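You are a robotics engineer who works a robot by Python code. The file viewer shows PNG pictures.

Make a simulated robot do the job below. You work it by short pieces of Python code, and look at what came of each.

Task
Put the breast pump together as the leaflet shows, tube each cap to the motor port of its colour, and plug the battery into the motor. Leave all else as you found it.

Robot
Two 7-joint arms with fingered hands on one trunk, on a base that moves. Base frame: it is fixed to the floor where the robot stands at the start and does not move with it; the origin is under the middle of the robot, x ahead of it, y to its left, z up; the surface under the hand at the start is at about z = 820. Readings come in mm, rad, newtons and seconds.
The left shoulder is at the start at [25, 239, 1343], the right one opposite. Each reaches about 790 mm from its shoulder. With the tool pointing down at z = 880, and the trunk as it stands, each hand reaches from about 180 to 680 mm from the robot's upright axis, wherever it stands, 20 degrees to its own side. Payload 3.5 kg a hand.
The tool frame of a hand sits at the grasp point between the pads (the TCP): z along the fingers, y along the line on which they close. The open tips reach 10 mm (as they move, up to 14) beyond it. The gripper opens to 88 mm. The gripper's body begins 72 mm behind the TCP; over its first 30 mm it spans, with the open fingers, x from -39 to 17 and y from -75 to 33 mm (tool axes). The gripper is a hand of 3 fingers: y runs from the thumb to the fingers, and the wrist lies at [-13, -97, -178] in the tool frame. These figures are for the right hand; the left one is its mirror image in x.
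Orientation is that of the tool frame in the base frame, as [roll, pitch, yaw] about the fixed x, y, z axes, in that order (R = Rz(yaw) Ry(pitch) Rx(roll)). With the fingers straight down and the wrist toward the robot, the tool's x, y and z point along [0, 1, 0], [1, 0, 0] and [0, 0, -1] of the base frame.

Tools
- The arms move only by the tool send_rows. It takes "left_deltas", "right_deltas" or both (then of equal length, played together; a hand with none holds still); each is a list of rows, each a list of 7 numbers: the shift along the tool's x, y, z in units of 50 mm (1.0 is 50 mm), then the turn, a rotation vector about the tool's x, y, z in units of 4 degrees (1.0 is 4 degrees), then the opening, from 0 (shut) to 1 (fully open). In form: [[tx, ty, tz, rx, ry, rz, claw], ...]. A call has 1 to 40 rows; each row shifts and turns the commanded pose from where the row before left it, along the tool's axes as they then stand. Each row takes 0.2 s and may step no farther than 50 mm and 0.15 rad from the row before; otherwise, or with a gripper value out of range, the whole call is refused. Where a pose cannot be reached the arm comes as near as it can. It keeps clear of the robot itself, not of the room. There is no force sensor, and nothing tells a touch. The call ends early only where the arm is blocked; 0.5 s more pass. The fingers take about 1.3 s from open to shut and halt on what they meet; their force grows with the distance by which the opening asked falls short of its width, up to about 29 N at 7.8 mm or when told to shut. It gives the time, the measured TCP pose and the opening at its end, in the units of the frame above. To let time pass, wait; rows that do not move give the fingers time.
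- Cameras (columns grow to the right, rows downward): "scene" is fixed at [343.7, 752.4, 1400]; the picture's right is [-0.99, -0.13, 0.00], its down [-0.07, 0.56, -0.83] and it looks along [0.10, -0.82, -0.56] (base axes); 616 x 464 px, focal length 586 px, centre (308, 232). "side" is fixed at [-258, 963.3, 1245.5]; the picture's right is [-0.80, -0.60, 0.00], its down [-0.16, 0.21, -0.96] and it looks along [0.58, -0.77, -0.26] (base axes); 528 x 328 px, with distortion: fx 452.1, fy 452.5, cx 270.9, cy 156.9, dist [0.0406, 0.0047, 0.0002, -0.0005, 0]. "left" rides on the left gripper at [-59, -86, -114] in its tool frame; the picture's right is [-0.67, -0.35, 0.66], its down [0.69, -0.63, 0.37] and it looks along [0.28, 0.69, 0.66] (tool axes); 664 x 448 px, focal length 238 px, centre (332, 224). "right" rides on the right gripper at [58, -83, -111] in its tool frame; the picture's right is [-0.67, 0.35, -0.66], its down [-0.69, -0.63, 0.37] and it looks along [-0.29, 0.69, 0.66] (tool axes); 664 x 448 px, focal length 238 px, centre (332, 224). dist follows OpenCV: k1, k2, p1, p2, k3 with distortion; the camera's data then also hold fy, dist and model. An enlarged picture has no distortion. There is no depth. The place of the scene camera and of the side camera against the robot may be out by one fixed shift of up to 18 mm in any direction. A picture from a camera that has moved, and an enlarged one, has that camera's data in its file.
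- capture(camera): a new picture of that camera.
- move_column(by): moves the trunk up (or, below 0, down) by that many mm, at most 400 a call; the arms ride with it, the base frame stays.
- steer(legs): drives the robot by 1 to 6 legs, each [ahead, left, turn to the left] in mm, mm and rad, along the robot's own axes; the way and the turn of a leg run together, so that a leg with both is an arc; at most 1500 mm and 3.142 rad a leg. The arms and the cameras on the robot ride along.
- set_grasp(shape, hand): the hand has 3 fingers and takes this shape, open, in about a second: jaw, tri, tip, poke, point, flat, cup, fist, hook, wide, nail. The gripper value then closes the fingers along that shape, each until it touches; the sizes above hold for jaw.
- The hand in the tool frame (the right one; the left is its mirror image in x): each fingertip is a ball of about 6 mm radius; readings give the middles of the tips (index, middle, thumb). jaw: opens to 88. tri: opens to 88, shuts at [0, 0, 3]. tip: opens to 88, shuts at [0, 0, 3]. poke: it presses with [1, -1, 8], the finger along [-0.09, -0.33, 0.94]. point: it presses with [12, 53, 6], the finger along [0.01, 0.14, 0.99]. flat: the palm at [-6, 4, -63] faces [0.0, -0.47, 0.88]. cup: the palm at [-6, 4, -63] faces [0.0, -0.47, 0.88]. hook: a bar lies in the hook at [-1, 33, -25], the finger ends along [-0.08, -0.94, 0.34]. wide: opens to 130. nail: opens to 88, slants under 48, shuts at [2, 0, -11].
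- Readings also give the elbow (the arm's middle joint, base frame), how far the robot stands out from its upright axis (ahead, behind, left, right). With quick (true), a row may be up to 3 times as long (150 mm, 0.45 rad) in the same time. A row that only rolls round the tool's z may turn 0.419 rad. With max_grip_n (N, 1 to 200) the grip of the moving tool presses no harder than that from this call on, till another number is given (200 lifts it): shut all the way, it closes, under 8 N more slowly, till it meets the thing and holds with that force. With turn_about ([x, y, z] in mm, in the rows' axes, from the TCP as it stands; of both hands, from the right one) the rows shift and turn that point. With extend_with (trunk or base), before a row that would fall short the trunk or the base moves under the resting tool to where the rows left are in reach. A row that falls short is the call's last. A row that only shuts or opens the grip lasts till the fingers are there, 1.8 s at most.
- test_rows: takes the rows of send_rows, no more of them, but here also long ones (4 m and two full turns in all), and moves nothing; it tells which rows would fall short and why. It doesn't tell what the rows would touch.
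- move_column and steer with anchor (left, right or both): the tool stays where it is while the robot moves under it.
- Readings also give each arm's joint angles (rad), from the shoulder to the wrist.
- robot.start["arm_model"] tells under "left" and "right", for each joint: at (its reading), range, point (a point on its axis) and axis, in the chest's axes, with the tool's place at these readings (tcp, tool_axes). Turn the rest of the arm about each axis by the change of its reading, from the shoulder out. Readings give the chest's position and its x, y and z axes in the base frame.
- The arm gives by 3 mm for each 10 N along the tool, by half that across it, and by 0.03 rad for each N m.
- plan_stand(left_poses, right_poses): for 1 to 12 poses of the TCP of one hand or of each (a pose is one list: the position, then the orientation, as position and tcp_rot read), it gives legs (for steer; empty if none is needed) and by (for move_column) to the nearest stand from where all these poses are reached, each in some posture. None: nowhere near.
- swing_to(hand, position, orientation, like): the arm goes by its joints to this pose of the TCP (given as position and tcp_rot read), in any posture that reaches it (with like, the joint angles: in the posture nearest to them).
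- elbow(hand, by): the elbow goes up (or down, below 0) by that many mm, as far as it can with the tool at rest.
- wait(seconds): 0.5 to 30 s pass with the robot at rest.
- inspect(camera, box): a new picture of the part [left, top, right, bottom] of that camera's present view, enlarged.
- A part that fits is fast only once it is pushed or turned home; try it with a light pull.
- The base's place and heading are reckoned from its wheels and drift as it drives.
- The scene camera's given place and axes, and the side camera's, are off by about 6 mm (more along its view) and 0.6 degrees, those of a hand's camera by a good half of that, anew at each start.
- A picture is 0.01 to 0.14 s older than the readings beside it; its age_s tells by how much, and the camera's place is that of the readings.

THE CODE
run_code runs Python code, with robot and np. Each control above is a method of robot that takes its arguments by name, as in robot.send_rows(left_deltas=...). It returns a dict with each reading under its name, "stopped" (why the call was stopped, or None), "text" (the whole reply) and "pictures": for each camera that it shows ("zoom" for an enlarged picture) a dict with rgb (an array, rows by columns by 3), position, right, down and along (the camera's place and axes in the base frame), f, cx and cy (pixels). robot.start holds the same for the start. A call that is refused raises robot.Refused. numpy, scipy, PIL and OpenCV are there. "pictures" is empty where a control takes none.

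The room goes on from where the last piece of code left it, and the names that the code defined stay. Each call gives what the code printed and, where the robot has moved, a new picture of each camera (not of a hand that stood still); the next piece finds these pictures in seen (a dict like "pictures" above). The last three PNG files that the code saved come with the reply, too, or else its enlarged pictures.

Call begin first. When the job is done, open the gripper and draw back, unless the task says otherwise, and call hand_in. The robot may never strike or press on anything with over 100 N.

Request:
begin()

```text
The code runs in /workdir/runs/start0.
clock: 0.0
left_position: [555.8, 71.7, 1073.4]
left_tcp_rot: [-3.14, -0.002, 1.572]
left_width: 87.5
left_shape: jaw
left_fingertips: [[-5.1, 48.3, 1.7], [9.6, 49.8, 3.5], [-0.6, -50.0, 0.8]]
left_joint angles: [0.75, 0.129, -0.382, 1.511, 0.695, -1.888, 1.185]
left_elbow: [245.0, 236.1, 1135.2]
right_position: [459.3, -316.3, 1068.7]
right_tcp_rot: [-3.141, -0.002, 1.57]
right_width: 87.8
right_shape: jaw
right_fingertips: [[4.8, 49.2, 1.7], [-8.6, 49.8, 2.7], [0.2, -49.8, 1.2]]
right_joint angles: [0.274, 0.576, 0.003, 2.007, 1.103, -1.904, 0.913]
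right_elbow: [122.2, -397.4, 1103.1]
trunk travel left (down, up): [-411.0, 44.0]
robot x, y, heading: [-0.6, 3.2, -0.002]
stands out: [620.0, 230.0, 306.0, 471.0]
chest position: [-24.7, -1.0, 1336.3]
chest axes: [[1.0, 0.0, -0.0081], [0.0, 1.0, 0.0009], [0.0081, -0.0009, 1.0]]
at 0 s; pictures: scene, right, left, side
```

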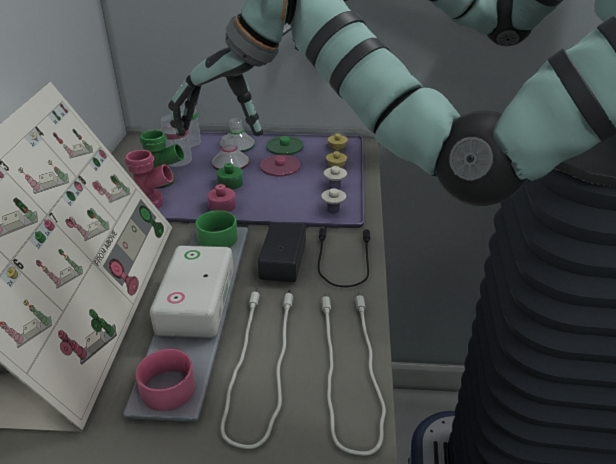

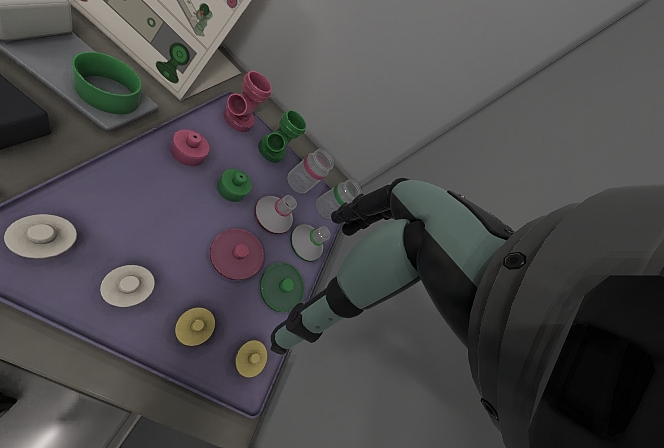

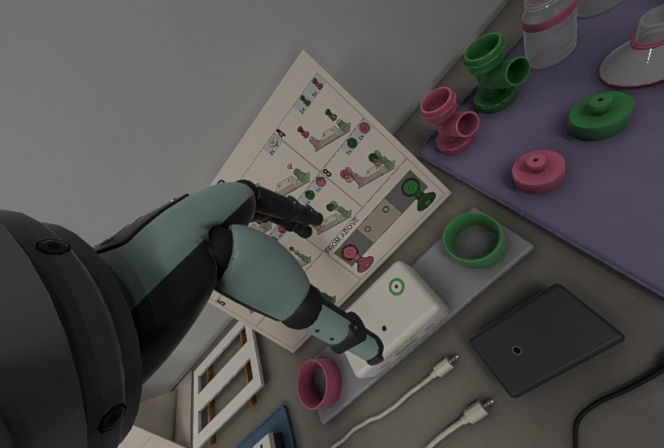

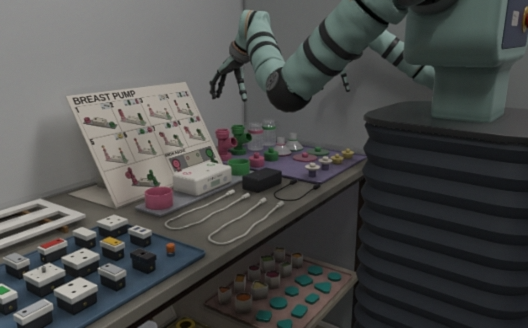

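```python
from PIL import Image
import cv2
def save(p,name):
    Image.fromarray(np.asarray(p['rgb']).astype(np.uint8)).save(name)
r=robot.inspect(camera='side',box=[60,75,230,215]); save(r['pictures']['zoom'],'a.png')
print(r['text'])
r=robot.inspect(camera='scene',box=[0,80,180,260]); save(r['pictures']['zoom'],'b.png')
r=robot.inspect(camera='scene',box=[0,220,180,400]); save(r['pictures']['zoom'],'c.png')
print(robot.start.keys())
print(robot.start['arm_model'])
```

```text
2.35 times; it has an f, cx and cy of its own
dict_keys(['stopped', 'text', 'clock', 'left_position', 'left_tcp_rot', 'left_width', 'left_shape', 'left_fingertips', 'left_joint angles', 'left_elbow', 'right_position', 'right_tcp_rot', 'right_width', 'right_shape', 'right_fingertips', 'right_joint angles', 'right_elbow', 'trunk travel left (down, up)', 'robot x, y, heading', 'stands out', 'chest position', 'chest axes', 'pictures', 'arm_model'])
{'left': {'at': [0.75119, 0.12985, -0.3817, 1.51146, 0.69499, -1.88932, 1.18455], 'range': [[-1.15192, 2.96706], [-0.40143, 2.56563], [-2.56563, 2.56563], [0.03491, 2.51327], [-2.86234, 2.86234], [-2.86234, 2.86234], [-3.00197, 3.00197]], 'point': [[37.2, 174.2, 1.0], [50.8, 240.0, 6.1], [111.7, 244.6, -60.5], [272.1, 239.3, -200.1], [352.1, 191.7, -176.8], [482.9, 85.3, -80.0], [516.4, 85.3, -123.6]], 'axis': [[0.0006, -0.9556, -0.2947], [0.7296, -0.2011, 0.6537], [-0.6741, -0.0504, 0.7369], [-0.3787, -0.8329, -0.4035], [-0.673, 0.5471, -0.4978], [-0.9408, -0.3264, -0.0916], [-0.6091, 0.0005, 0.7931]], 'slides': [False, False, False, False, False, False, False], 'tcp': [581.4, 72.5, -256.9], 'tool_axes': [[-0.0001, 1.0, -0.0008], [1.0, 0.0001, 0.0091], [0.0091, -0.0008, -1.0]]}, 'right': {'at': [0.27402, 0.57561, 0.00332, 2.00643, 1.10235, -1.90346, 0.91211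], 'range': [[-1.15192, 2.96706], [-0.40143, 2.56563], [-2.56563, 2.56563], [0.03491, 2.51327], [-2.86234, 2.86234], [-2.86234, 2.86234], [-3.00197, 3.00197]], 'point': [[37.2, -171.8, 1.3], [42.6, -239.0, 2.1], [66.3, -287.2, -70.5], [149.3, -397.7, -232.3], [237.6, -383.7, -197.4], [385.6, -326.2, -85.2], [419.0, -326.2, -128.9]], 'axis': [[-0.0006, -0.9551, 0.2964], [-0.9622, -0.0802, -0.2604], [0.262, -0.5345, -0.8036], [-0.078, -0.8416, 0.5344], [0.7615, 0.2957, 0.5768], [0.8476, -0.5303, 0.02], [0.6084, -0.0007, -0.7936]], 'slides': [False, False, False, False, False, False, False], 'tcp': [483.9, -313.7, -262.3], 'tool_axes': [[0.0003, 1.0, -0.0007], [1.0, -0.0003, 0.0083], [0.0083, -0.0007, -1.0]]}}
at 0 s; pictures: a.png, b.png, c.png
```

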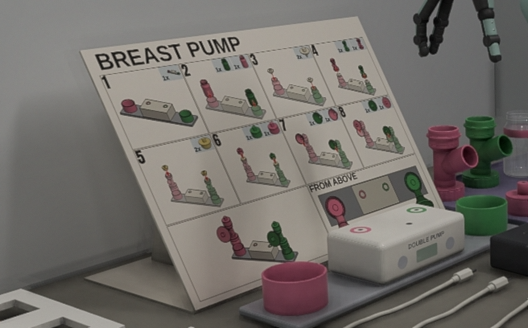

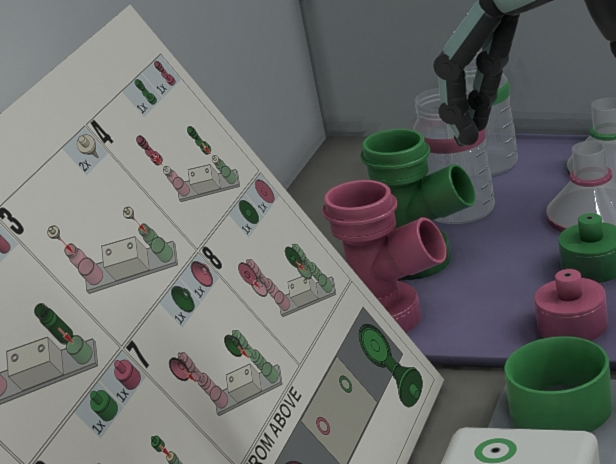

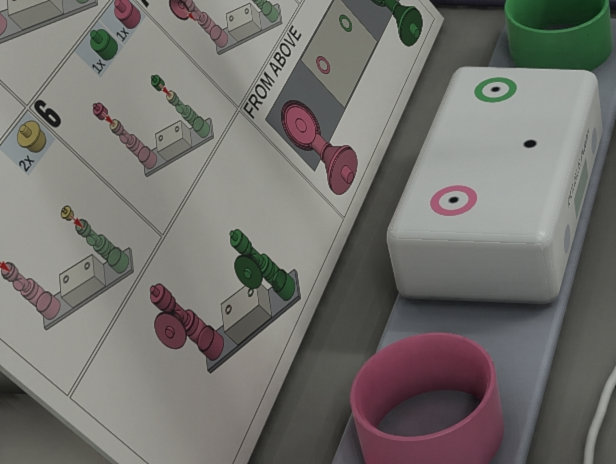

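```python
def zoom(cam,box,name=None):
    r=robot.inspect(camera=cam,box=[int(b) for b in box]); p=r['pictures']['zoom']
    if name: save(p,name)
    return p
def tile(ps,name,ncol=2):
    ims=[np.asarray(p['rgb'] if isinstance(p,dict) else p).astype(np.uint8) for p in ps]
    h=max(i.shape[0] for i in ims); w=max(i.shape[1] for i in ims)
    nr=(len(ims)+ncol-1)//ncol
    out=np.zeros((h*nr,w*ncol,3),np.uint8)
    for k,i in enumerate(ims):
        out[(k//ncol)*h:(k//ncol)*h+i.shape[0],(k%ncol)*w:(k%ncol)*w+i.shape[1]]=i
    Image.fromarray(out).save(name)
ps=[zoom('side',b) for b in ([72,92,150,140],[125,85,203,133],[85,125,163,173],[135,113,213,161])]
tile(ps,'a.png')
ps=[zoom('side',b) for b in ([105,160,183,208],[155,140,233,188])]
tile(ps,'b.png')
print({k:v for k,v in ps[0].items() if k!='rgb'})
```

```text
{'position': array([-258. ,  963.3, 1245.5]), 'right': array([-0.7973, -0.6036,  0.    ]), 'down': array([-0.159 ,  0.2101, -0.9647]), 'along': array([ 0.5823, -0.7691, -0.2635]), 'f': 3089.6, 'cx': 1127.0, 'cy': -20.5, 'age_s': 0.029}
at 0 s; pictures: a.png, b.png
```

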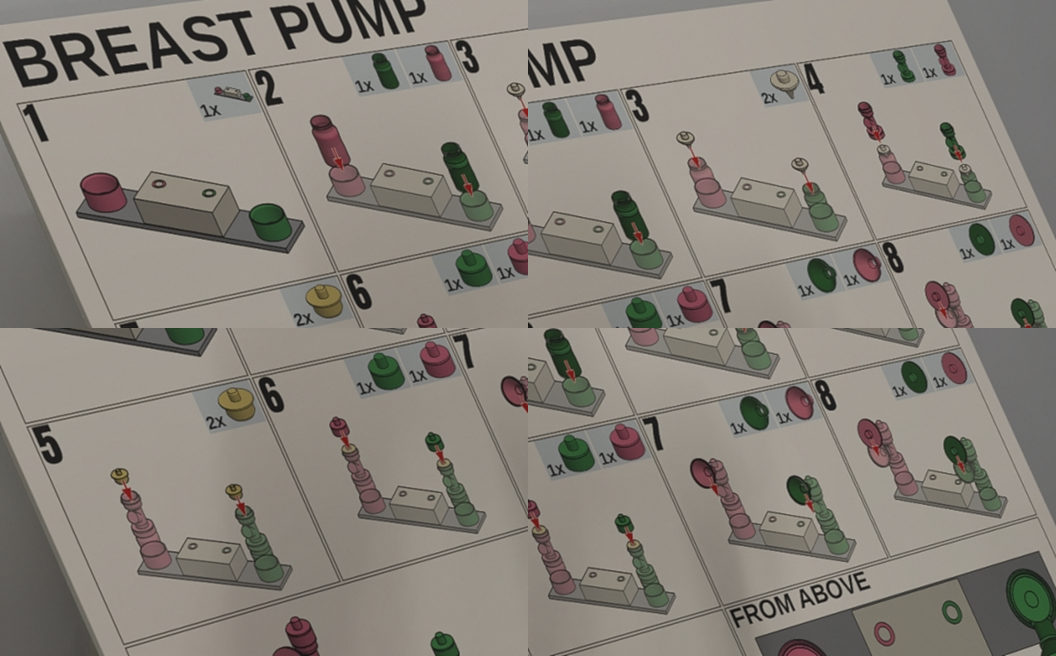

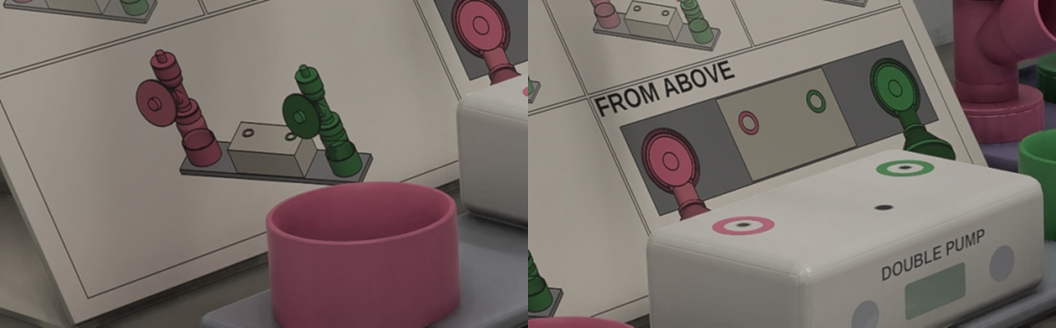

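```python
ps=[zoom('scene',b) for b in ([115,105,225,215],[200,110,310,220],[280,120,380,220],[245,215,385,320])]
tile(ps,'a.png')
ps=[zoom('right',b) for b in ([205,60,335,180],[240,135,380,275],[195,215,335,325],[155,115,275,210])]
tile(ps,'b.png')
ps=[zoom('side',b) for b in ([205,112,293,180],[265,125,365,187])]+[zoom('right',b) for b in ([0,200,165,315],[165,290,290,385])]
tile(ps,'c.png')
```

```text
at 0 s; pictures: a.png, b.png, c.png
```

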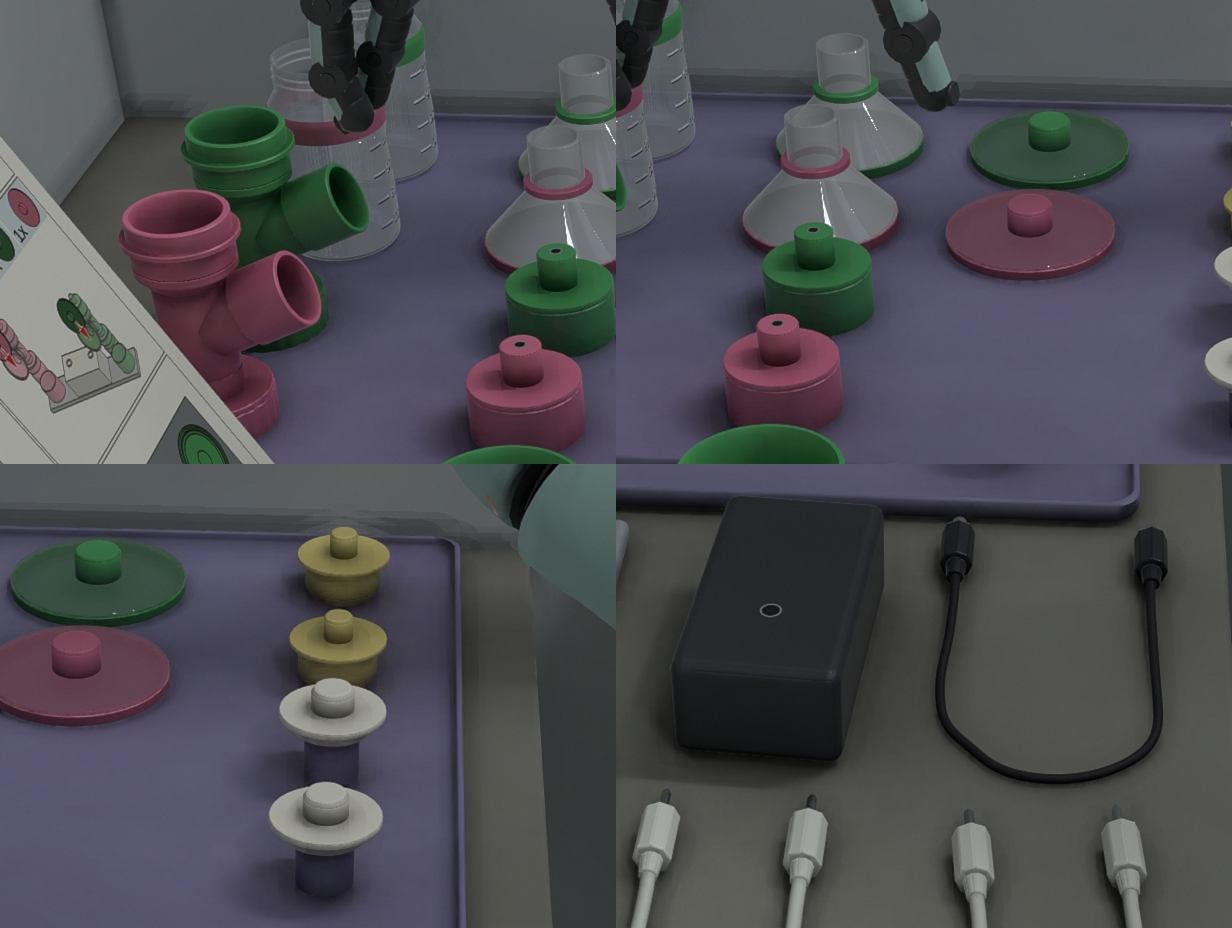

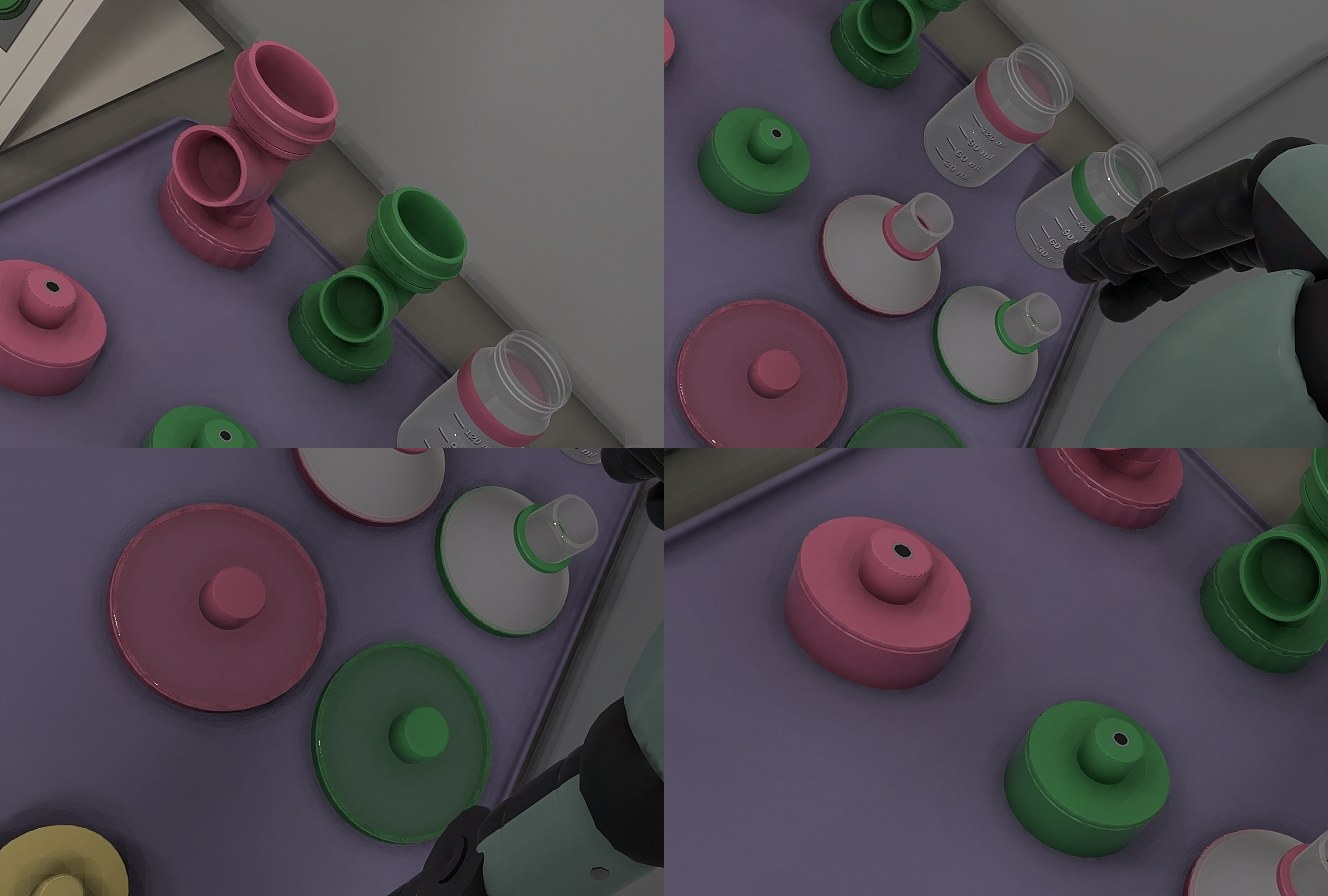

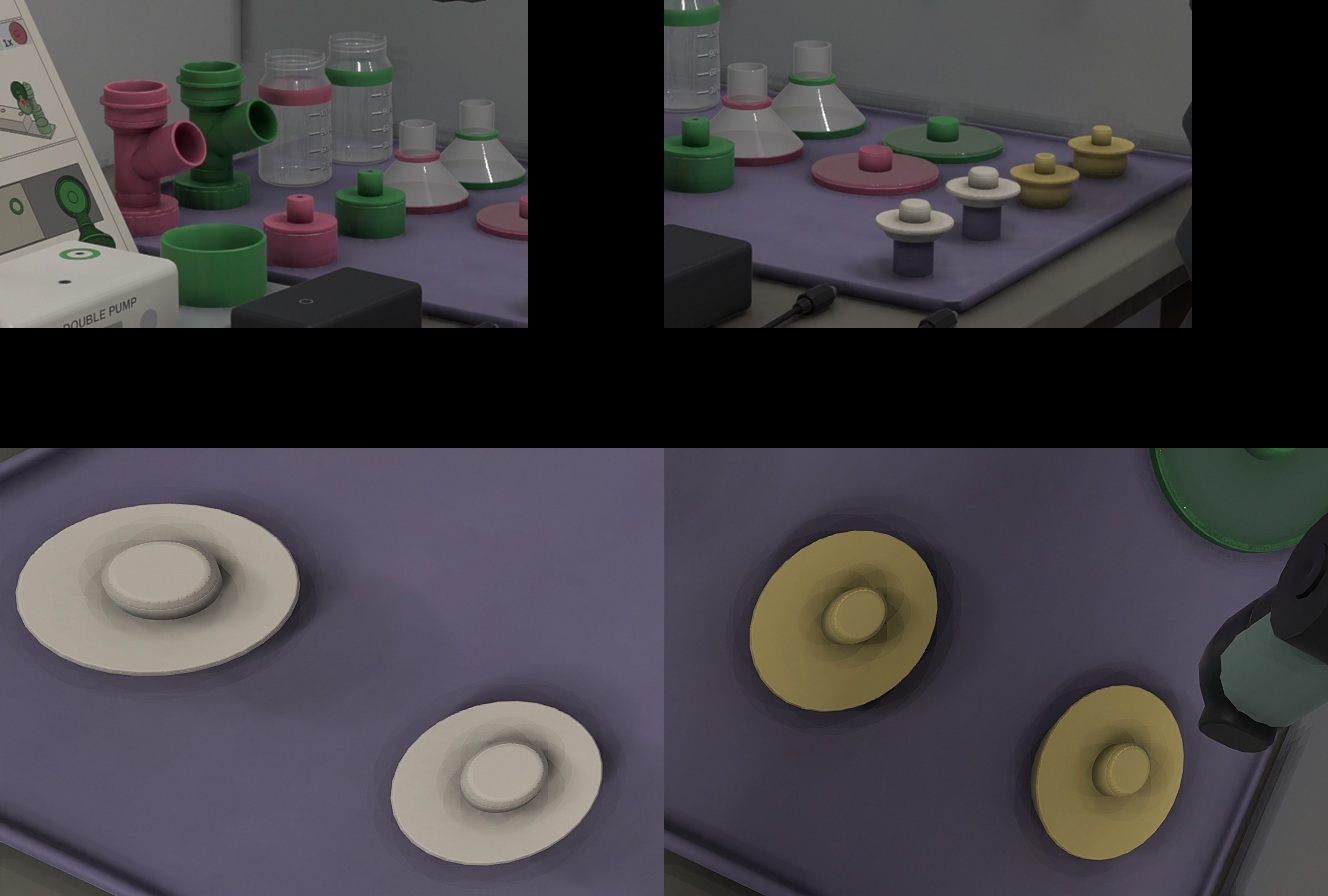

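```python
from scipy.spatial.transform import Rotation as Rot
from scipy.optimize import least_squares
np.set_printoptions(precision=1,suppress=True,linewidth=160)
def camR(p): 
    M=np.array([p['right'],p['down'],p['along']],float).T
    U,_,Vt=np.linalg.svd(M); return U@Vt
def ray(p,u,v):
    d=camR(p)@np.array([(u-p['cx'])/p['f'],(v-p['cy'])/p.get('fy',p['f']),1.0]); return np.array(p['position'],float),d/np.linalg.norm(d)
def proj(p,X):
    c=(np.asarray(X,float)-p['position'])@camR(p)
    return np.stack([p['cx']+p['f']*c[...,0]/c[...,2],p['cy']+p.get('fy',p['f'])*c[...,1]/c[...,2]],-1)
def onz(p,u,v,z):
    o,d=ray(p,u,v); return o+d*(z-o[2])/d[2]
def tri(obs):
    A=np.zeros((3,3));b=np.zeros(3);rs=[ray(*o) for o in obs]
    for o,d in rs:
        M=np.eye(3)-np.outer(d,d);A+=M;b+=M@o
    X=np.linalg.solve(A,b)
    return X,np.array([np.linalg.norm(np.cross(X-o,d)) for o,d in rs])
S=robot.start['pictures']
for k in S: print(k,{a:b for a,b in S[k].items() if a!='rgb'})
sc,sd,L,Rr=S['scene'],S['side'],S['left'],S['right']
pts={'pinkcap':[(sc,220,186.5),(L,535,159),(Rr,194,138)],
'greencap':[(sc,229,164.5),(L,600,99),(Rr,237.5,176.5)],
'gport':[(sc,192,254.5),(L,397,287)],
'pport':[(sc,176,297),(sd,187.5,174)],
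'mport':[(sc,206,275.5),(L,384,328)],
'bat':[(sc,280,249),(L,517,350)],
'gcup':[(sc,216,220),(L,474,237),(Rr,106,76)],
'pcup':[(sc,165,367),(L,315,383)],
'pconn':[(sc,139,156),(L,438,99),(Rr,257,79)],
'gconn':[(sc,153,135),(L,484,45),(Rr,293,119)],
'w1':[(sc,334,191),(Rr,41,231)],
'w2':[(sc,335,168),(Rr,129,283)],
'y1':[(sc,337,153),(Rr,197,325)],
'y2':[(sc,338,136),(Rr,255,358)],
'pcov':[(sc,281,157),(Rr,242,251)],
'gcov':[(sc,285,138),(Rr,286,285)],
'pshield':[(sc,231,146),(Rr,290,200)],
'gshield':[(sc,236,120),(Rr,324,232)],
'pbot':[(sc,167,118),(Rr,324,158)],
}
for k,o in pts.items(): print(k,*tri(o))
```

```text
scene {'position': array([ 343.7,  752.4, 1400. ]), 'right': array([-1. , -0.1,  0. ]), 'down': array([-0.1,  0.6, -0.8]), 'along': array([ 0.1, -0.8, -0.6]), 'f': 586.0, 'cx': 308.0, 'cy': 232.0, 'age_s': 0.019}
right {'position': array([ 374.7, -258.9, 1179.4]), 'right': array([ 0.4, -0.7,  0.7]), 'down': array([-0.6, -0.7, -0.4]), 'along': array([ 0.7, -0.3, -0.7]), 'f': 238.1, 'cx': 332.0, 'cy': 224.0, 'age_s': 0.046}
left {'position': array([ 472. ,   11.7, 1186.5]), 'right': array([-0.3, -0.7, -0.7]), 'down': array([-0.6,  0.7, -0.4]), 'along': array([ 0.7,  0.3, -0.7]), 'f': 238.1, 'cx': 332.0, 'cy': 224.0, 'age_s': 0.046}
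side {'position': array([-258. ,  963.3, 1245.5]), 'right': array([-0.8, -0.6,  0. ]), 'down': array([-0.2,  0.2, -1. ]), 'along': array([ 0.6, -0.8, -0.3]), 'f': 452.1, 'cx': 270.9, 'cy': 156.9, 'fy': 452.5, 'dist': array([ 0.,  0.,  0., -0.,  0.]), 'model': 'radial', 'age_s': 0.029}
pinkcap [ 623.4 -131.4  870.3] [ 8.8 13.5  7.5]
greencap [ 625.8 -210.9  873.3] [ 8.5 13.   6.5]
gport [600.1  99.  898.3] [4.4 4.4]
pport [590.9 196.5 895.2] [4. 4.]
mport [568.8 142.6 897.5] [5.7 5.7]
bat [485.2  40.5 875. ] [7.2 7.2]
gcup [598.9 -20.9 871.5] [ 7.1 11.9  8.8]
pcup [575.8 295.3 878.5] [3.2 3.2]
pconn [ 756.  -118.9  930.6] [5.1 9.  6.8]
gconn [ 760.3 -200.9  931.3] [ 6.2 10.7  8.4]
w1 [ 419.2 -151.4  872. ] [6.6 6.6]
w2 [ 423.9 -231.4  875.5] [5.9 5.9]
y1 [ 427.4 -309.3  868.4] [6.7 6.7]
y2 [ 432.4 -388.   869.2] [7. 7.]
pcov [ 535.4 -294.6  859.9] [3.2 3.2]
gcov [ 539.3 -376.6  862.5] [1.9 1.9]
pshield [ 640.6 -295.1  882.9] [8.8 8.8]
gshield [ 640.9 -373.2  898.4] [0. 0.]
pbot [ 756.3 -290.9  926.3] [5.9 5.9]
at 0 s; pictures: none, as the robot has not moved
```

```python
np.set_printoptions(precision=2,suppress=True,linewidth=160)
ps=[zoom('scene',b) for b in ([20,95,110,165],[0,145,90,215],[60,140,150,210],[30,195,120,265])]
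tile(ps,'a.png')
ps=[zoom('scene',b) for b in ([0,220,90,290],[35,295,125,365],[85,200,185,300],[0,260,90,350])]
tile(ps,'b.png')
ps=[zoom('left',b) for b in ([280,70,390,160],[320,115,430,200],[325,165,445,280],[250,125,360,230])]
tile(ps,'c.png')
```

```text
at 0 s; pictures: a.png, b.png, c.png
```

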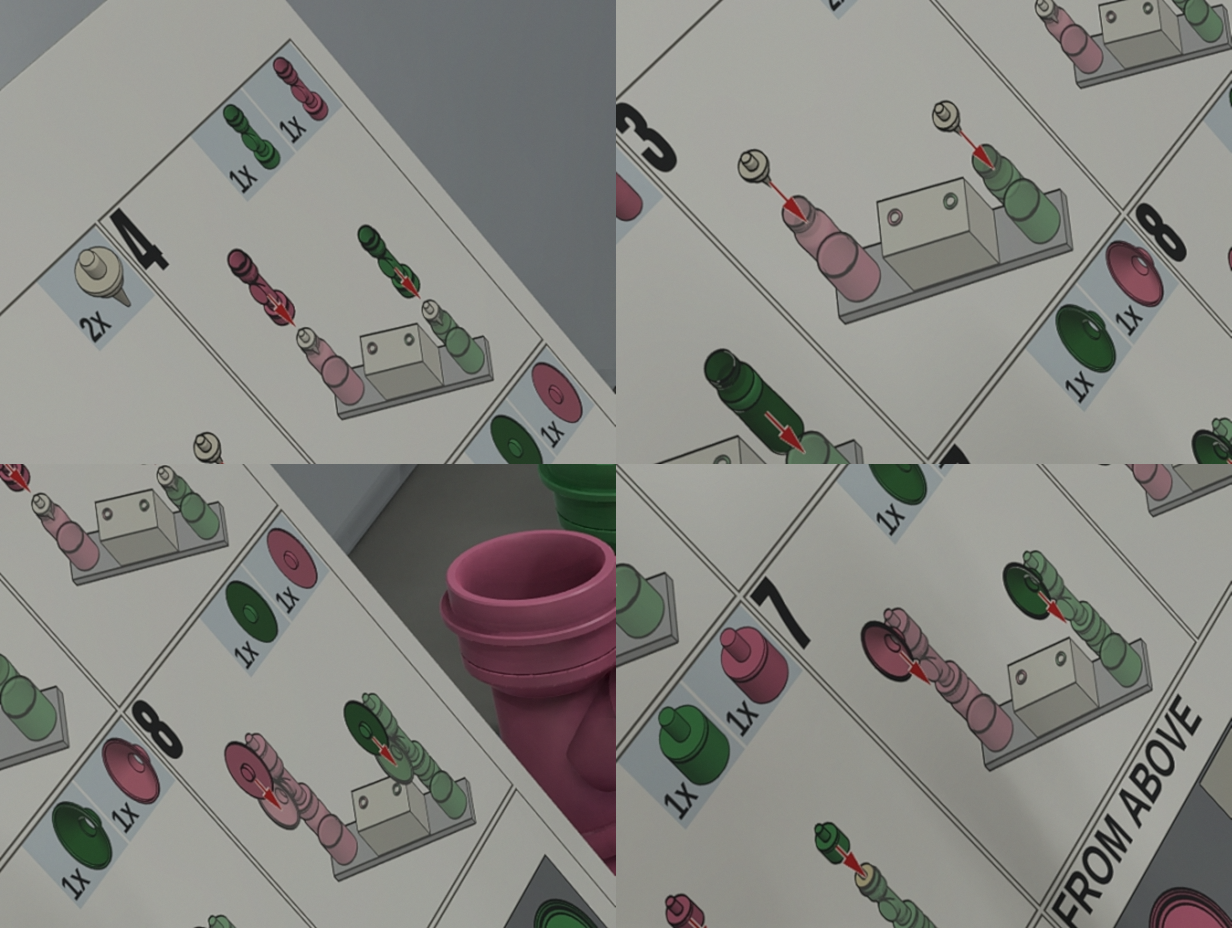

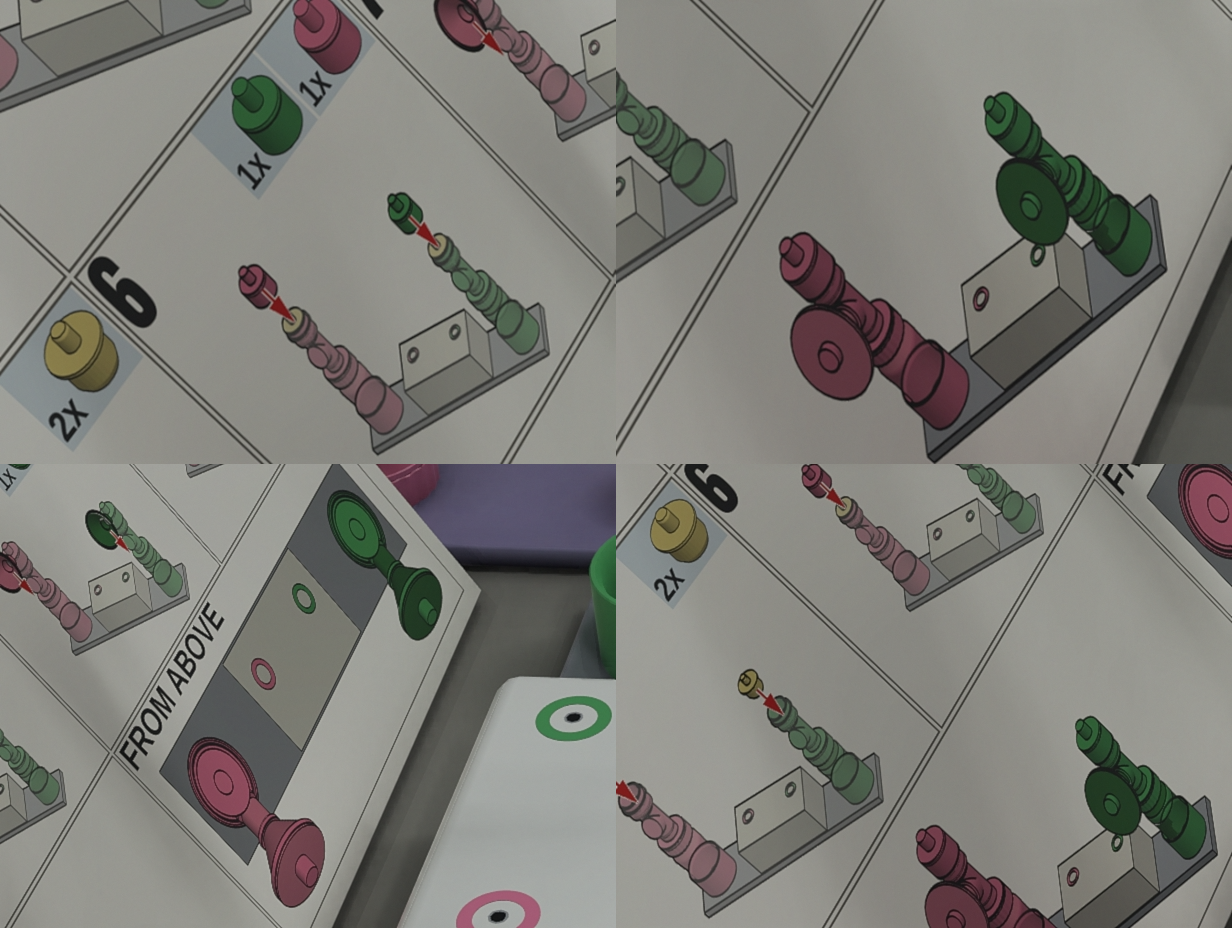

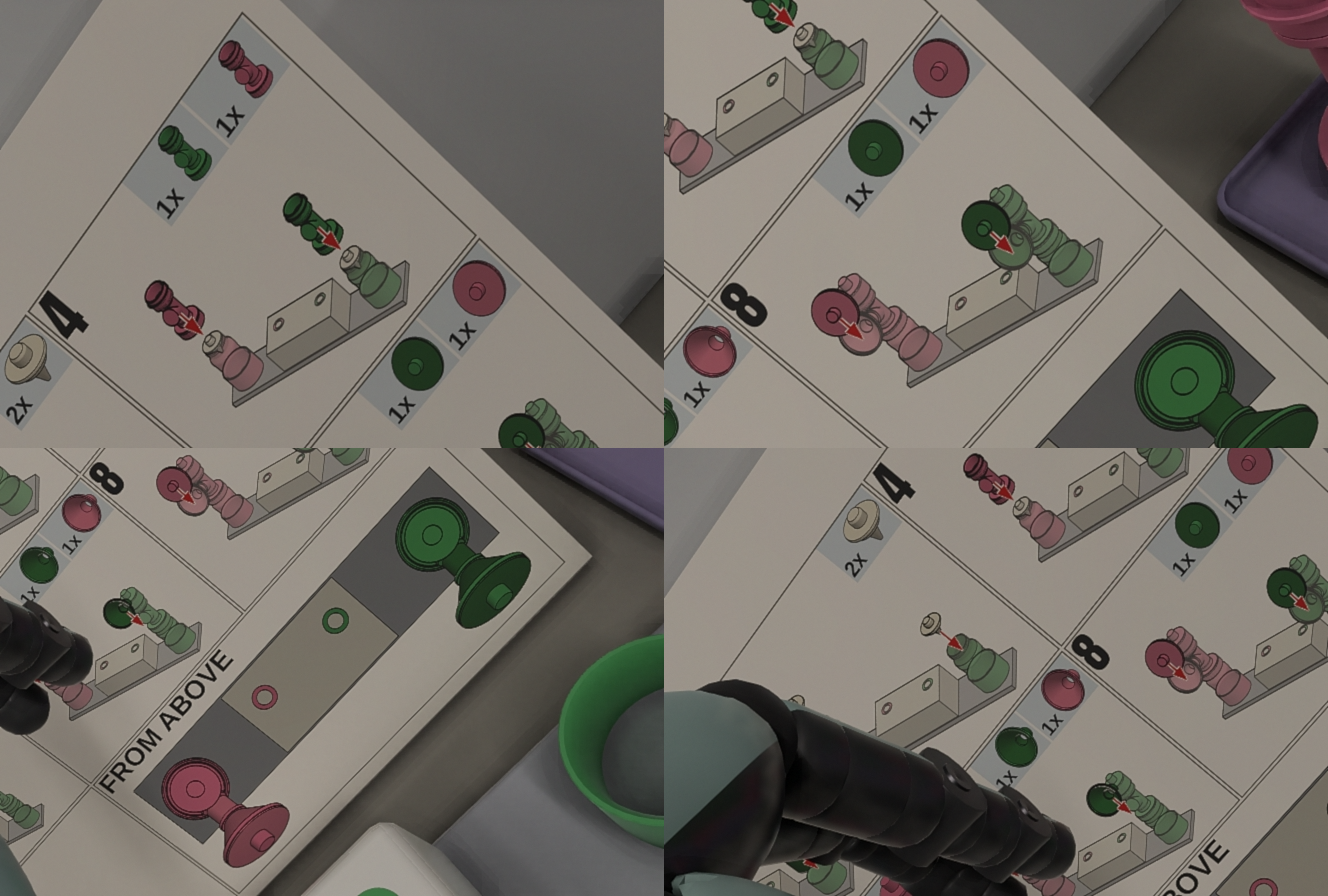

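```python
for n,(u,v,z) in dict(wallcorner=(126,131,825),wallR=(378,137,825),edge1=(383,200,825),edge2=(396,450,825),floorwall=(420,391,0),floorwall2=(460,393,0),leafbl=(82,428,825),leafbr=(172,226,825),trayfr=(362,136,835),trayfl=(363,225,835),baseFL=(198,420,832),baseBL=(125,416,832)).items(): print(n,onz(sc,u,v,z))
print(tri([(sc,51,82),(L,304,50),(sd,186,82)]))
print(tri([(sc,172,226),(L,452,193),(Rr,181,98)]))
print(tri([(sc,82,428),(L,293,351),(sd,116,207)]))
p=zoom('scene',[360,300,616,464],'a.png')
p=zoom('side',[280,150,528,328],'b.png')
import time
```

```text
wallcorner [ 924.2  -443.57  825.  ]
wallR [ 341.05 -485.46  825.  ]
edge1 [ 323.59 -208.02  825.  ]
edge2 [297.03 336.2  825.  ]
floorwall [ 158.7  -477.23   -0.  ]
floorwall2 [  39.03 -484.82    0.  ]
leafbl [661.   353.05 825.  ]
leafbr [691.52 -71.56 825.  ]
trayfr [ 376.98 -464.62  835.  ]
trayfl [ 356.62 -102.5   835.  ]
baseFL [527.49 330.08 832.  ]
baseBL [614.36 335.47 832.  ]
(array([ 826.06,  -27.78, 1095.31]), array([2.12, 2.91, 3.29]))
(array([690.62, -51.89, 833.86]), array([ 7.28, 12.53,  8.44]))
(array([660.63, 365.81, 838.68]), array([7.77, 4.13, 5.47]))
at 0 s; pictures: a.png, b.png
```

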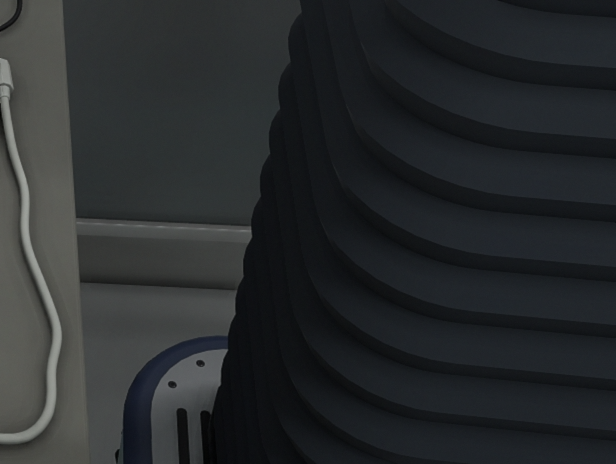

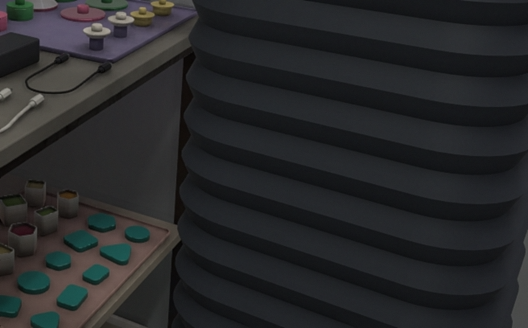

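```python
AM=robot.start['arm_model']
ST={k:v for k,v in robot.start.items() if k not in('pictures','text','arm_model')}
def upd(r):
    for k,v in r.items():
        if k not in('pictures','text'): ST[k]=v
    return r
def pose(h):
    return np.array(ST[h+'_position'],float),Rot.from_euler('xyz',ST[h+'_tcp_rot']).as_matrix()
def Rz(a): return Rot.from_euler('z',a,degrees=True).as_matrix()
def Ry(a): return Rot.from_euler('y',a,degrees=True).as_matrix()
def Rx(a): return Rot.from_euler('x',a,degrees=True).as_matrix()
RD=np.array([[0,1,0],[1,0,0],[0,0,-1.]])
def down(yaw=0,tilt=0,side=0):
    # yaw: heading of tool y from base x ; tilt>0: fingers lean forward (along heading)
    return Rz(yaw)@Ry(-tilt)@Rx(side)@RD
def mkrows(p0,R0,p1,R1,g,step=40,astep=7,n=None):
    p0=np.array(p0,float);p1=np.array(p1,float)
    rv=Rot.from_matrix(R0.T@R1).as_rotvec()
    if n is None: n=max(1,int(np.ceil(np.linalg.norm(p1-p0)/step-1e-6)),int(np.ceil(np.degrees(np.linalg.norm(rv))/astep-1e-6)))
    rows=[];R=R0.copy();dR=Rot.from_rotvec(rv/n).as_matrix()
    for i in range(n):
        t=R.T@(p1-p0)/n
        rows.append([float(x) for x in (*(t/50),*(np.degrees(rv/n)/4),g)]);R=R@dR
    return rows
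def fk(h,q,chest=None):
    m=AM[h];Rc=np.eye(3);t=np.zeros(3);pts=[]
    for i in range(7):
        a=np.array(m['axis'][i]);a/=np.linalg.norm(a);p=np.array(m['point'][i])
        pts.append(Rc@p+t)
        Ri=Rot.from_rotvec(a*(q[i]-m['at'][i])).as_matrix()
        t=t+Rc@(p-Ri@p);Rc=Rc@Ri
    P=Rc@np.array(m['tcp'])+t;Rt=Rc@np.array(m['tool_axes']).T
    cp,cR=chest if chest else (np.array(ST['chest position']),np.array(ST['chest axes']).T)
    return cR@P+cp,cR@Rt,np.array(pts)@cR.T+cp
for h in('left','right'):
    print(fk(h,ST[h+'_joint angles']),pose(h))
p,R=pose('right')
r=robot.test_rows(right_deltas=mkrows(p,R,[640,-250,1000],down(0),1.0)); print(r)
r=robot.test_rows(right_deltas=mkrows(p,R,[760,-380,920],down(0),1.0)); print(r['text'])
def P6(p,R): return [float(x) for x in (*p,*Rot.from_matrix(R).as_euler('xyz'))]
r=robot.plan_stand(right_poses=[P6([760,-380,920],down(-10)),P6([590,305,920],down(30))]); print(r)
```

```text
(array([ 554.26,   71.22, 1074.03]), array([[-0.,  1., -0.],
       [ 1.,  0., -0.],
       [-0., -0., -1.]]), array([[  12.51,  173.2 , 1337.16],
       [  26.13,  239.  , 1342.19],
       [  86.41,  243.61, 1275.02],
       [ 245.49,  238.3 , 1133.91],
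       [ 325.7 ,  190.67, 1156.39],
       [ 457.42,   84.18, 1251.84],
       [ 490.51,   84.14, 1207.92]])) (array([ 555.8,   71.7, 1073.4]), array([[-0.,  1., -0.],
       [ 1.,  0.,  0.],
       [ 0., -0., -1.]]))
(array([ 456.95, -314.35, 1069.88]), array([[ 0.,  1.,  0.],
       [ 1., -0.,  0.],
       [ 0.,  0., -1.]]), array([[  12.51, -172.8 , 1337.14],
       [  17.92, -240.  , 1337.84],
       [  41.02, -288.17, 1265.02],
       [ 122.7 , -398.58, 1102.49],
       [ 211.27, -384.56, 1136.71],
       [ 360.12, -327.03, 1247.78],
       [ 393.16, -326.99, 1203.8 ]])) (array([ 459.3, -316.3, 1068.7]), array([[ 0.,  1., -0.],
       [ 1., -0.,  0.],
       [ 0., -0., -1.]]))
{'stopped': None, 'text': 'every row is in reach\nright fingertips at the last pose, as now bent (base frame): [[687.0, -243.0, 999.0], [688.0, -257.0, 998.0], [588.0, -248.0, 1000.0]]', 'every row is in reach': '', 'right fingertips at the last pose, as now bent (base frame)': [[687.0, -243.0, 999.0], [688.0, -257.0, 998.0], [588.0, -248.0, 1000.0]], 'pictures': {}}
right hand would fall short: row 7, 8, 9 (row 7: the arm is stretched; short by 31.0 mm and 0.0 rad; the last pose is in reach with the trunk moved by -250.0 mm; with extend_with the robot looks for a place from which the rows are in reach)
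right fingertips at the last pose, as now bent (base frame): [[807.0, -373.0, 919.0], [808.0, -387.0, 918.0], [708.0, -379.0, 920.0]]
{'stopped': None, 'text': 'legs: [[0.0, -75.0, 0.0], [0.0, 0.0, 1.047]]\nby: -200.0', 'legs': [[0.0, -75.0, 0.0], [0.0, 0.0, 1.047]], 'by': -200.0, 'pictures': {}}
at 0 s; pictures: scene, side
```

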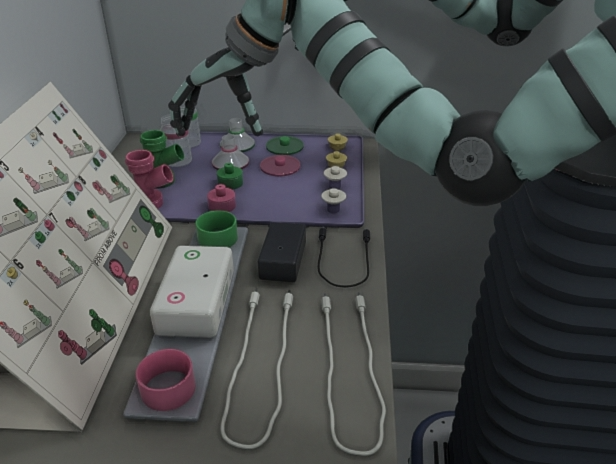

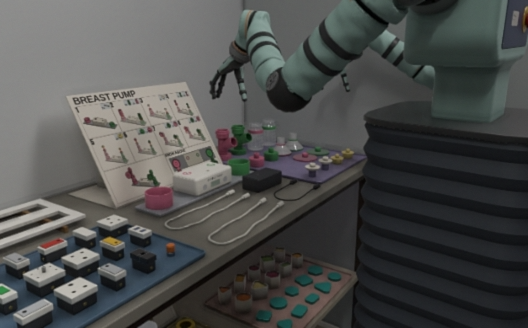

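```python
def ik(h,P,R,q0,chest=None,w=0.01):
    lo,hi=np.array(AM[h]['range']).T
    def f(q):
        p,Rr_,_=fk(h,q,chest)
        return np.r_[(p-P),200*Rot.from_matrix(R.T@Rr_).as_rotvec(),w*100*(q-q0)]
    s=least_squares(f,np.clip(q0,lo+.06,hi-.06),bounds=(lo+.05,hi-.05))
    return s.x,np.linalg.norm(s.fun[:6])
q0=np.array(ST['right_joint angles'])
for by in (100,140):
  for dz in (-100,-180):
    ch=(np.array([-24.7+35,by,1336+dz]),np.eye(3))
    print('stand',by,dz)
    for P,yaw,t in (([760,-380,900],-15,0),([760,-380,900],-15,15),([590,305,900],35,0),([590,305,900],35,15),([590,305,1060],35,0),([430,-390,865],-15,0),([420,-150,865],0,0)):
        q,e=ik('right',np.array(P),down(yaw,t),q0,ch)
        print(P,yaw,t,q,round(e,1),fk('right',q,ch)[2][3])
```

```text
stand 100 -100
[760, -380, 900] -15 0 [ 1.14  0.63 -1.32  0.2   1.76 -0.54  0.21] 60.8 [ 336.05 -238.66 1160.31]
[760, -380, 900] -15 15 [ 1.09  0.62 -1.24  0.2   1.6  -0.28  0.16] 37.8 [ 330.68 -239.05 1145.71]
[590, 305, 900] 35 0 [ 1.37 -0.35 -1.11  0.2   1.18 -0.73  0.49] 17.5 [ 289.33   49.9  1162.78]
[590, 305, 900] 35 15 [ 1.07 -0.31 -0.64  0.54  0.36 -0.68  0.6 ] 0.1 [ 284.84   14.3  1104.01]
[590, 305, 1060] 35 0 [ 1.51 -0.3  -0.36  0.46  0.8  -1.3   0.59] 0.1 [ 310.7    41.24 1214.11]
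[430, -390, 865] -15 0 [-0.07  0.63  0.27  1.75  0.95 -1.38  0.53] 0.0 [  54.49 -323.56  997.72]
[420, -150, 865] 0 0 [-0.02  0.47 -0.23  2.12  0.69 -1.6   0.91] 0.0 [  68.33 -270.81  965.82]
stand 100 -180
[760, -380, 900] -15 0 [ 1.25  0.68 -1.24  0.2   1.75 -0.72  0.22] 45.2 [ 344.7  -242.05 1119.16]
[760, -380, 900] -15 15 [ 1.18  0.66 -0.91  0.2   1.42 -0.5   0.12] 17.9 [ 341.1  -243.63 1105.18]
[590, 305, 900] 35 0 [ 1.5  -0.35 -0.62  0.21  0.93 -0.97  0.47] 2.3 [ 297.75   55.51 1124.04]
[590, 305, 900] 35 15 [ 1.08 -0.24 -0.59  0.85  0.48 -1.02  0.67] 0.0 [ 296.58   -3.17 1025.21]
[590, 305, 1060] 35 0 [ 1.7  -0.27 -0.27  0.39  0.9  -1.43  0.61] 0.1 [ 310.57   47.01 1185.06]
[430, -390, 865] -15 0 [-0.01  0.67  0.38  1.9   1.13 -1.7   0.68] 0.0 [  72.88 -335.41  928.53]
[420, -150, 865] 0 0 [ 0.09  0.47 -0.13  2.28  0.96 -2.    1.08] 0.0 [ 104.8  -271.65  891.21]
stand 140 -100
[760, -380, 900] -15 0 [ 1.12  0.68 -1.34  0.2   1.84 -0.5   0.12] 73.3 [ 330.01 -213.23 1160.22]
[760, -380, 900] -15 15 [ 1.07  0.67 -1.3   0.2   1.81 -0.25 -0.  ] 51.4 [ 324.54 -214.08 1146.21]
[590, 305, 900] 35 0 [ 1.22 -0.31 -0.49  0.37  0.64 -0.93  0.41] 0.1 [ 300.18   61.97 1140.32]
[590, 305, 900] 35 15 [ 0.91 -0.19 -0.63  0.85  0.4  -0.84  0.57] 0.0 [ 281.66   10.21 1065.  ]
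[590, 305, 1060] 35 0 [ 1.3  -0.21 -0.39  0.82  0.83 -1.53  0.68] 0.0 [ 322.86   40.94 1165.16]
[430, -390, 865] -15 0 [-0.05  0.67  0.33  1.63  1.02 -1.34  0.4 ] 0.0 [  60.92 -293.06 1005.6 ]
[420, -150, 865] 0 0 [-0.06  0.51 -0.13  2.09  0.77 -1.54  0.8 ] 0.0 [  56.96 -244.83  972.46]
stand 140 -180
[760, -380, 900] -15 0 [ 1.23  0.73 -1.23  0.2   1.79 -0.68  0.14] 57.6 [ 338.22 -217.11 1118.08]
[760, -380, 900] -15 15 [ 1.17  0.72 -1.14  0.2   1.73 -0.44  0.  ] 31.4 [ 334.24 -219.27 1104.39]
[590, 305, 900] 35 0 [ 1.2  -0.23 -0.46  0.72  0.72 -1.3   0.59] 0.0 [ 311.03   40.8  1055.86]
[590, 305, 900] 35 15 [ 0.96 -0.15 -0.58  1.06  0.53 -1.13  0.64] 0.0 [294.99   2.75 997.67]
[590, 305, 1060] 35 0 [ 1.47 -0.18 -0.3   0.79  0.94 -1.68  0.73] 0.0 [ 331.26   47.7  1132.39]
[430, -390, 865] -15 0 [ 0.01  0.71  0.45  1.78  1.17 -1.65  0.55] 0.0 [  76.13 -304.44  936.96]
[420, -150, 865] 0 0 [ 0.04  0.54 -0.03  2.25  1.03 -1.91  0.98] 0.0 [  90.59 -252.73  900.17]
at 0 s; pictures: none, as the robot has not moved
```

```python
CMD={h:pose(h) for h in('left','right')}
G={'left':1.0,'right':1.0}
def err(h):
    p,R=pose(h);P,Q=CMD[h]
    return p-P,np.degrees(Rot.from_matrix(R@Q.T).as_rotvec())
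def send(h,rows,**kw):
    for i in range(0,len(rows),40):
        r=upd(robot.send_rows(**{h+'_deltas':rows[i:i+40]},**kw))
        if r['stopped'] or 'short' in r['text']: print('!!',r['stopped'],r['text'][:600]); break
    return r
def path(h,wps,g=None,step=40,astep=7,test=True,n=None,quiet=False,**kw):
    if g is None: g=G[h]
    p,R=CMD[h];rows=[]
    for P,Q in wps:
        Q=R if Q is None else Q
        rows+=mkrows(p,R,P,Q,g,step,astep,n);p,R=np.array(P,float),Q
    if test and len(rows)<=40:
        t=robot.test_rows(**{h+'_deltas':rows})['text']
        if not t.startswith('every row'):
            raise Exception('TEST: '+t)
    r=send(h,rows,**kw);G[h]=g;CMD[h]=(p,R)
    if not quiet: print(h,'at',pose(h)[0],'err',*err(h),'w',ST[h+'_width'],'elb',ST[h+'_elbow'])
    return r
def go(h,P,Q=None,**kw): return path(h,[(P,Q)],**kw)
def rel(h,d,**kw): return go(h,CMD[h][0]+np.array(d,float),**kw)
r=go('left',[380,300,1080],down(0,-20))
print(r['text'])
```

```text
left at [ 381.5  301.  1078.8] err [ 1.5  1.  -1.2] [-0.11 -0.26 -0.16] w 87.4 elb [131.4, 428.7, 1132.9]
clock: 2.1
left_position: [381.5, 301.0, 1078.8]
left_tcp_rot: [-2.797, 0.002, 1.568]
left_width: 87.4
left_shape: jaw
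left_fingertips: [[-5.1, 48.3, 1.7], [9.6, 49.8, 3.5], [-0.6, -50.0, 0.8]]
left_joint angles: [0.323, 0.714, -0.079, 2.094, 1.721, -2.475, 1.47]
left_elbow: [131.4, 428.7, 1132.9]
right_position: [457.4, -314.0, 1069.1]
right_tcp_rot: [-3.141, 0.0, 1.57]
right_width: 87.9
right_shape: jaw
right_fingertips: [[4.8, 49.2, 1.7], [-8.6, 49.8, 2.7], [0.2, -49.8, 1.2]]
right_joint angles: [0.276, 0.576, 0.003, 2.002, 1.103, -1.902, 0.911]
right_elbow: [122.6, -397.7, 1105.3]
left joints allow a turn about the tool's z of: [1.745, -1.047]
trunk travel left (down, up): [-411.0, 44.0]
robot x, y, heading: [-0.6, 3.2, -0.002]
stands out: [522.0, 230.0, 505.0, 469.0]
chest position: [-26.5, 0.4, 1338.3]
chest axes: [[1.0, -0.0001, -0.0068], [0.0001, 1.0, -0.0008], [0.0068, 0.0008, 1.0]]
at 2 s; pictures: scene, left, side
```

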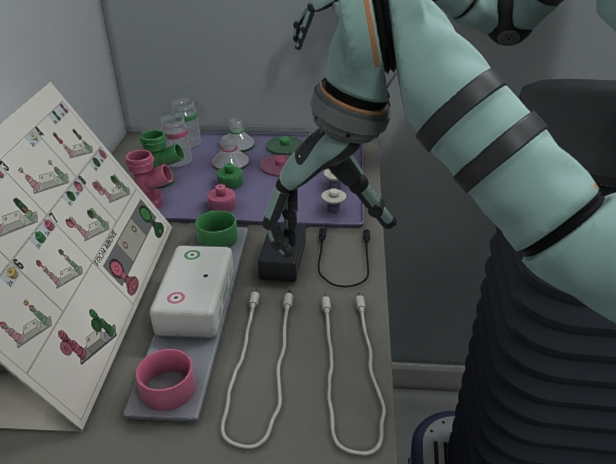

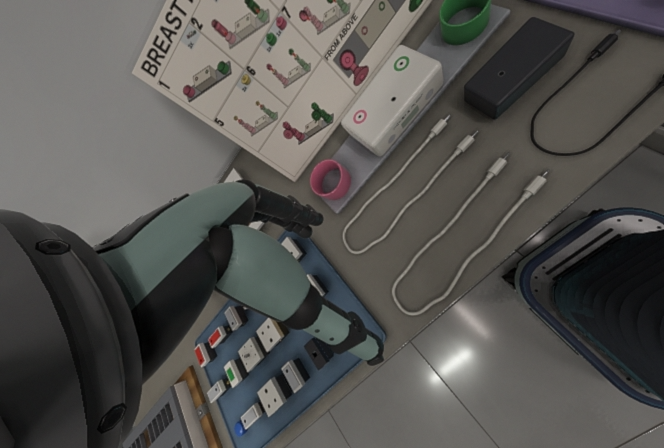

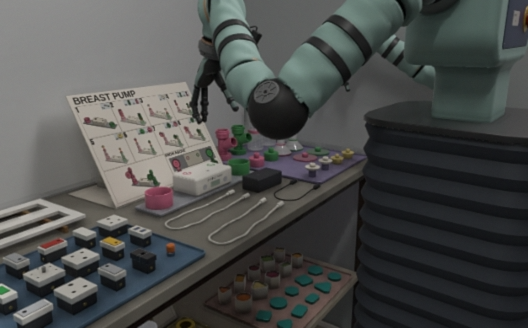

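```python
Lp=seen['left']; print(Lp['position'])
for u,v in((548,240),(575,220),(505,277),(520,290)):
    print([onz(Lp,u,v,z) for z in(100,200,300)])
print(onz(Lp,500,275,825),onz(Lp,600,190,825),onz(Lp,400,350,825))
zoom('left',[470,180,664,400],'a.png')
for i in range(4):
    r=upd(robot.wait(seconds=0.5)); print(r['left_position'],r['left_tcp_rot'],r['right_position'],r['right_tcp_rot'],r['chest position'])
```

```text
[ 339.7  241.  1214.5]
[array([240.35,   3.22, 100.  ]), array([249.27,  24.55, 200.  ]), array([258.18,  45.89, 300.  ])]
[array([241.59, -98.31, 100.  ]), array([250.39, -67.87, 200.  ]), array([259.19, -37.42, 300.  ])]
[array([224.64, 193.48, 100.  ]), array([234.97, 197.75, 200.  ]), array([245.29, 202.01, 300.  ])]
[array([164.23, 190.8 , 100.  ]), array([179.97, 195.31, 200.  ]), array([195.71, 199.81, 300.  ])]
[304.65 226.85 825.  ] [315.23  81.67 825.  ] [301.57 405.85 825.  ]
[381.8, 300.8, 1079.0] [-2.793, 0.001, 1.567] [457.8, -314.3, 1068.8] [-3.14, -0.002, 1.57] [-26.9, 1.5, 1336.9]
[380.9, 301.0, 1079.9] [-2.793, 0.001, 1.567] [459.2, -314.7, 1069.8] [-3.14, -0.002, 1.57] [-26.7, 1.0, 1336.9]
[380.8, 301.1, 1079.9] [-2.793, 0.001, 1.567] [459.1, -314.6, 1069.8] [-3.14, -0.002, 1.57] [-26.8, 1.1, 1336.9]
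[380.7, 301.1, 1079.9] [-2.793, 0.001, 1.567] [459.0, -314.6, 1069.9] [-3.14, -0.002, 1.57] [-26.8, 1.2, 1336.9]
at 4 s; pictures: scene, side, a.png
```

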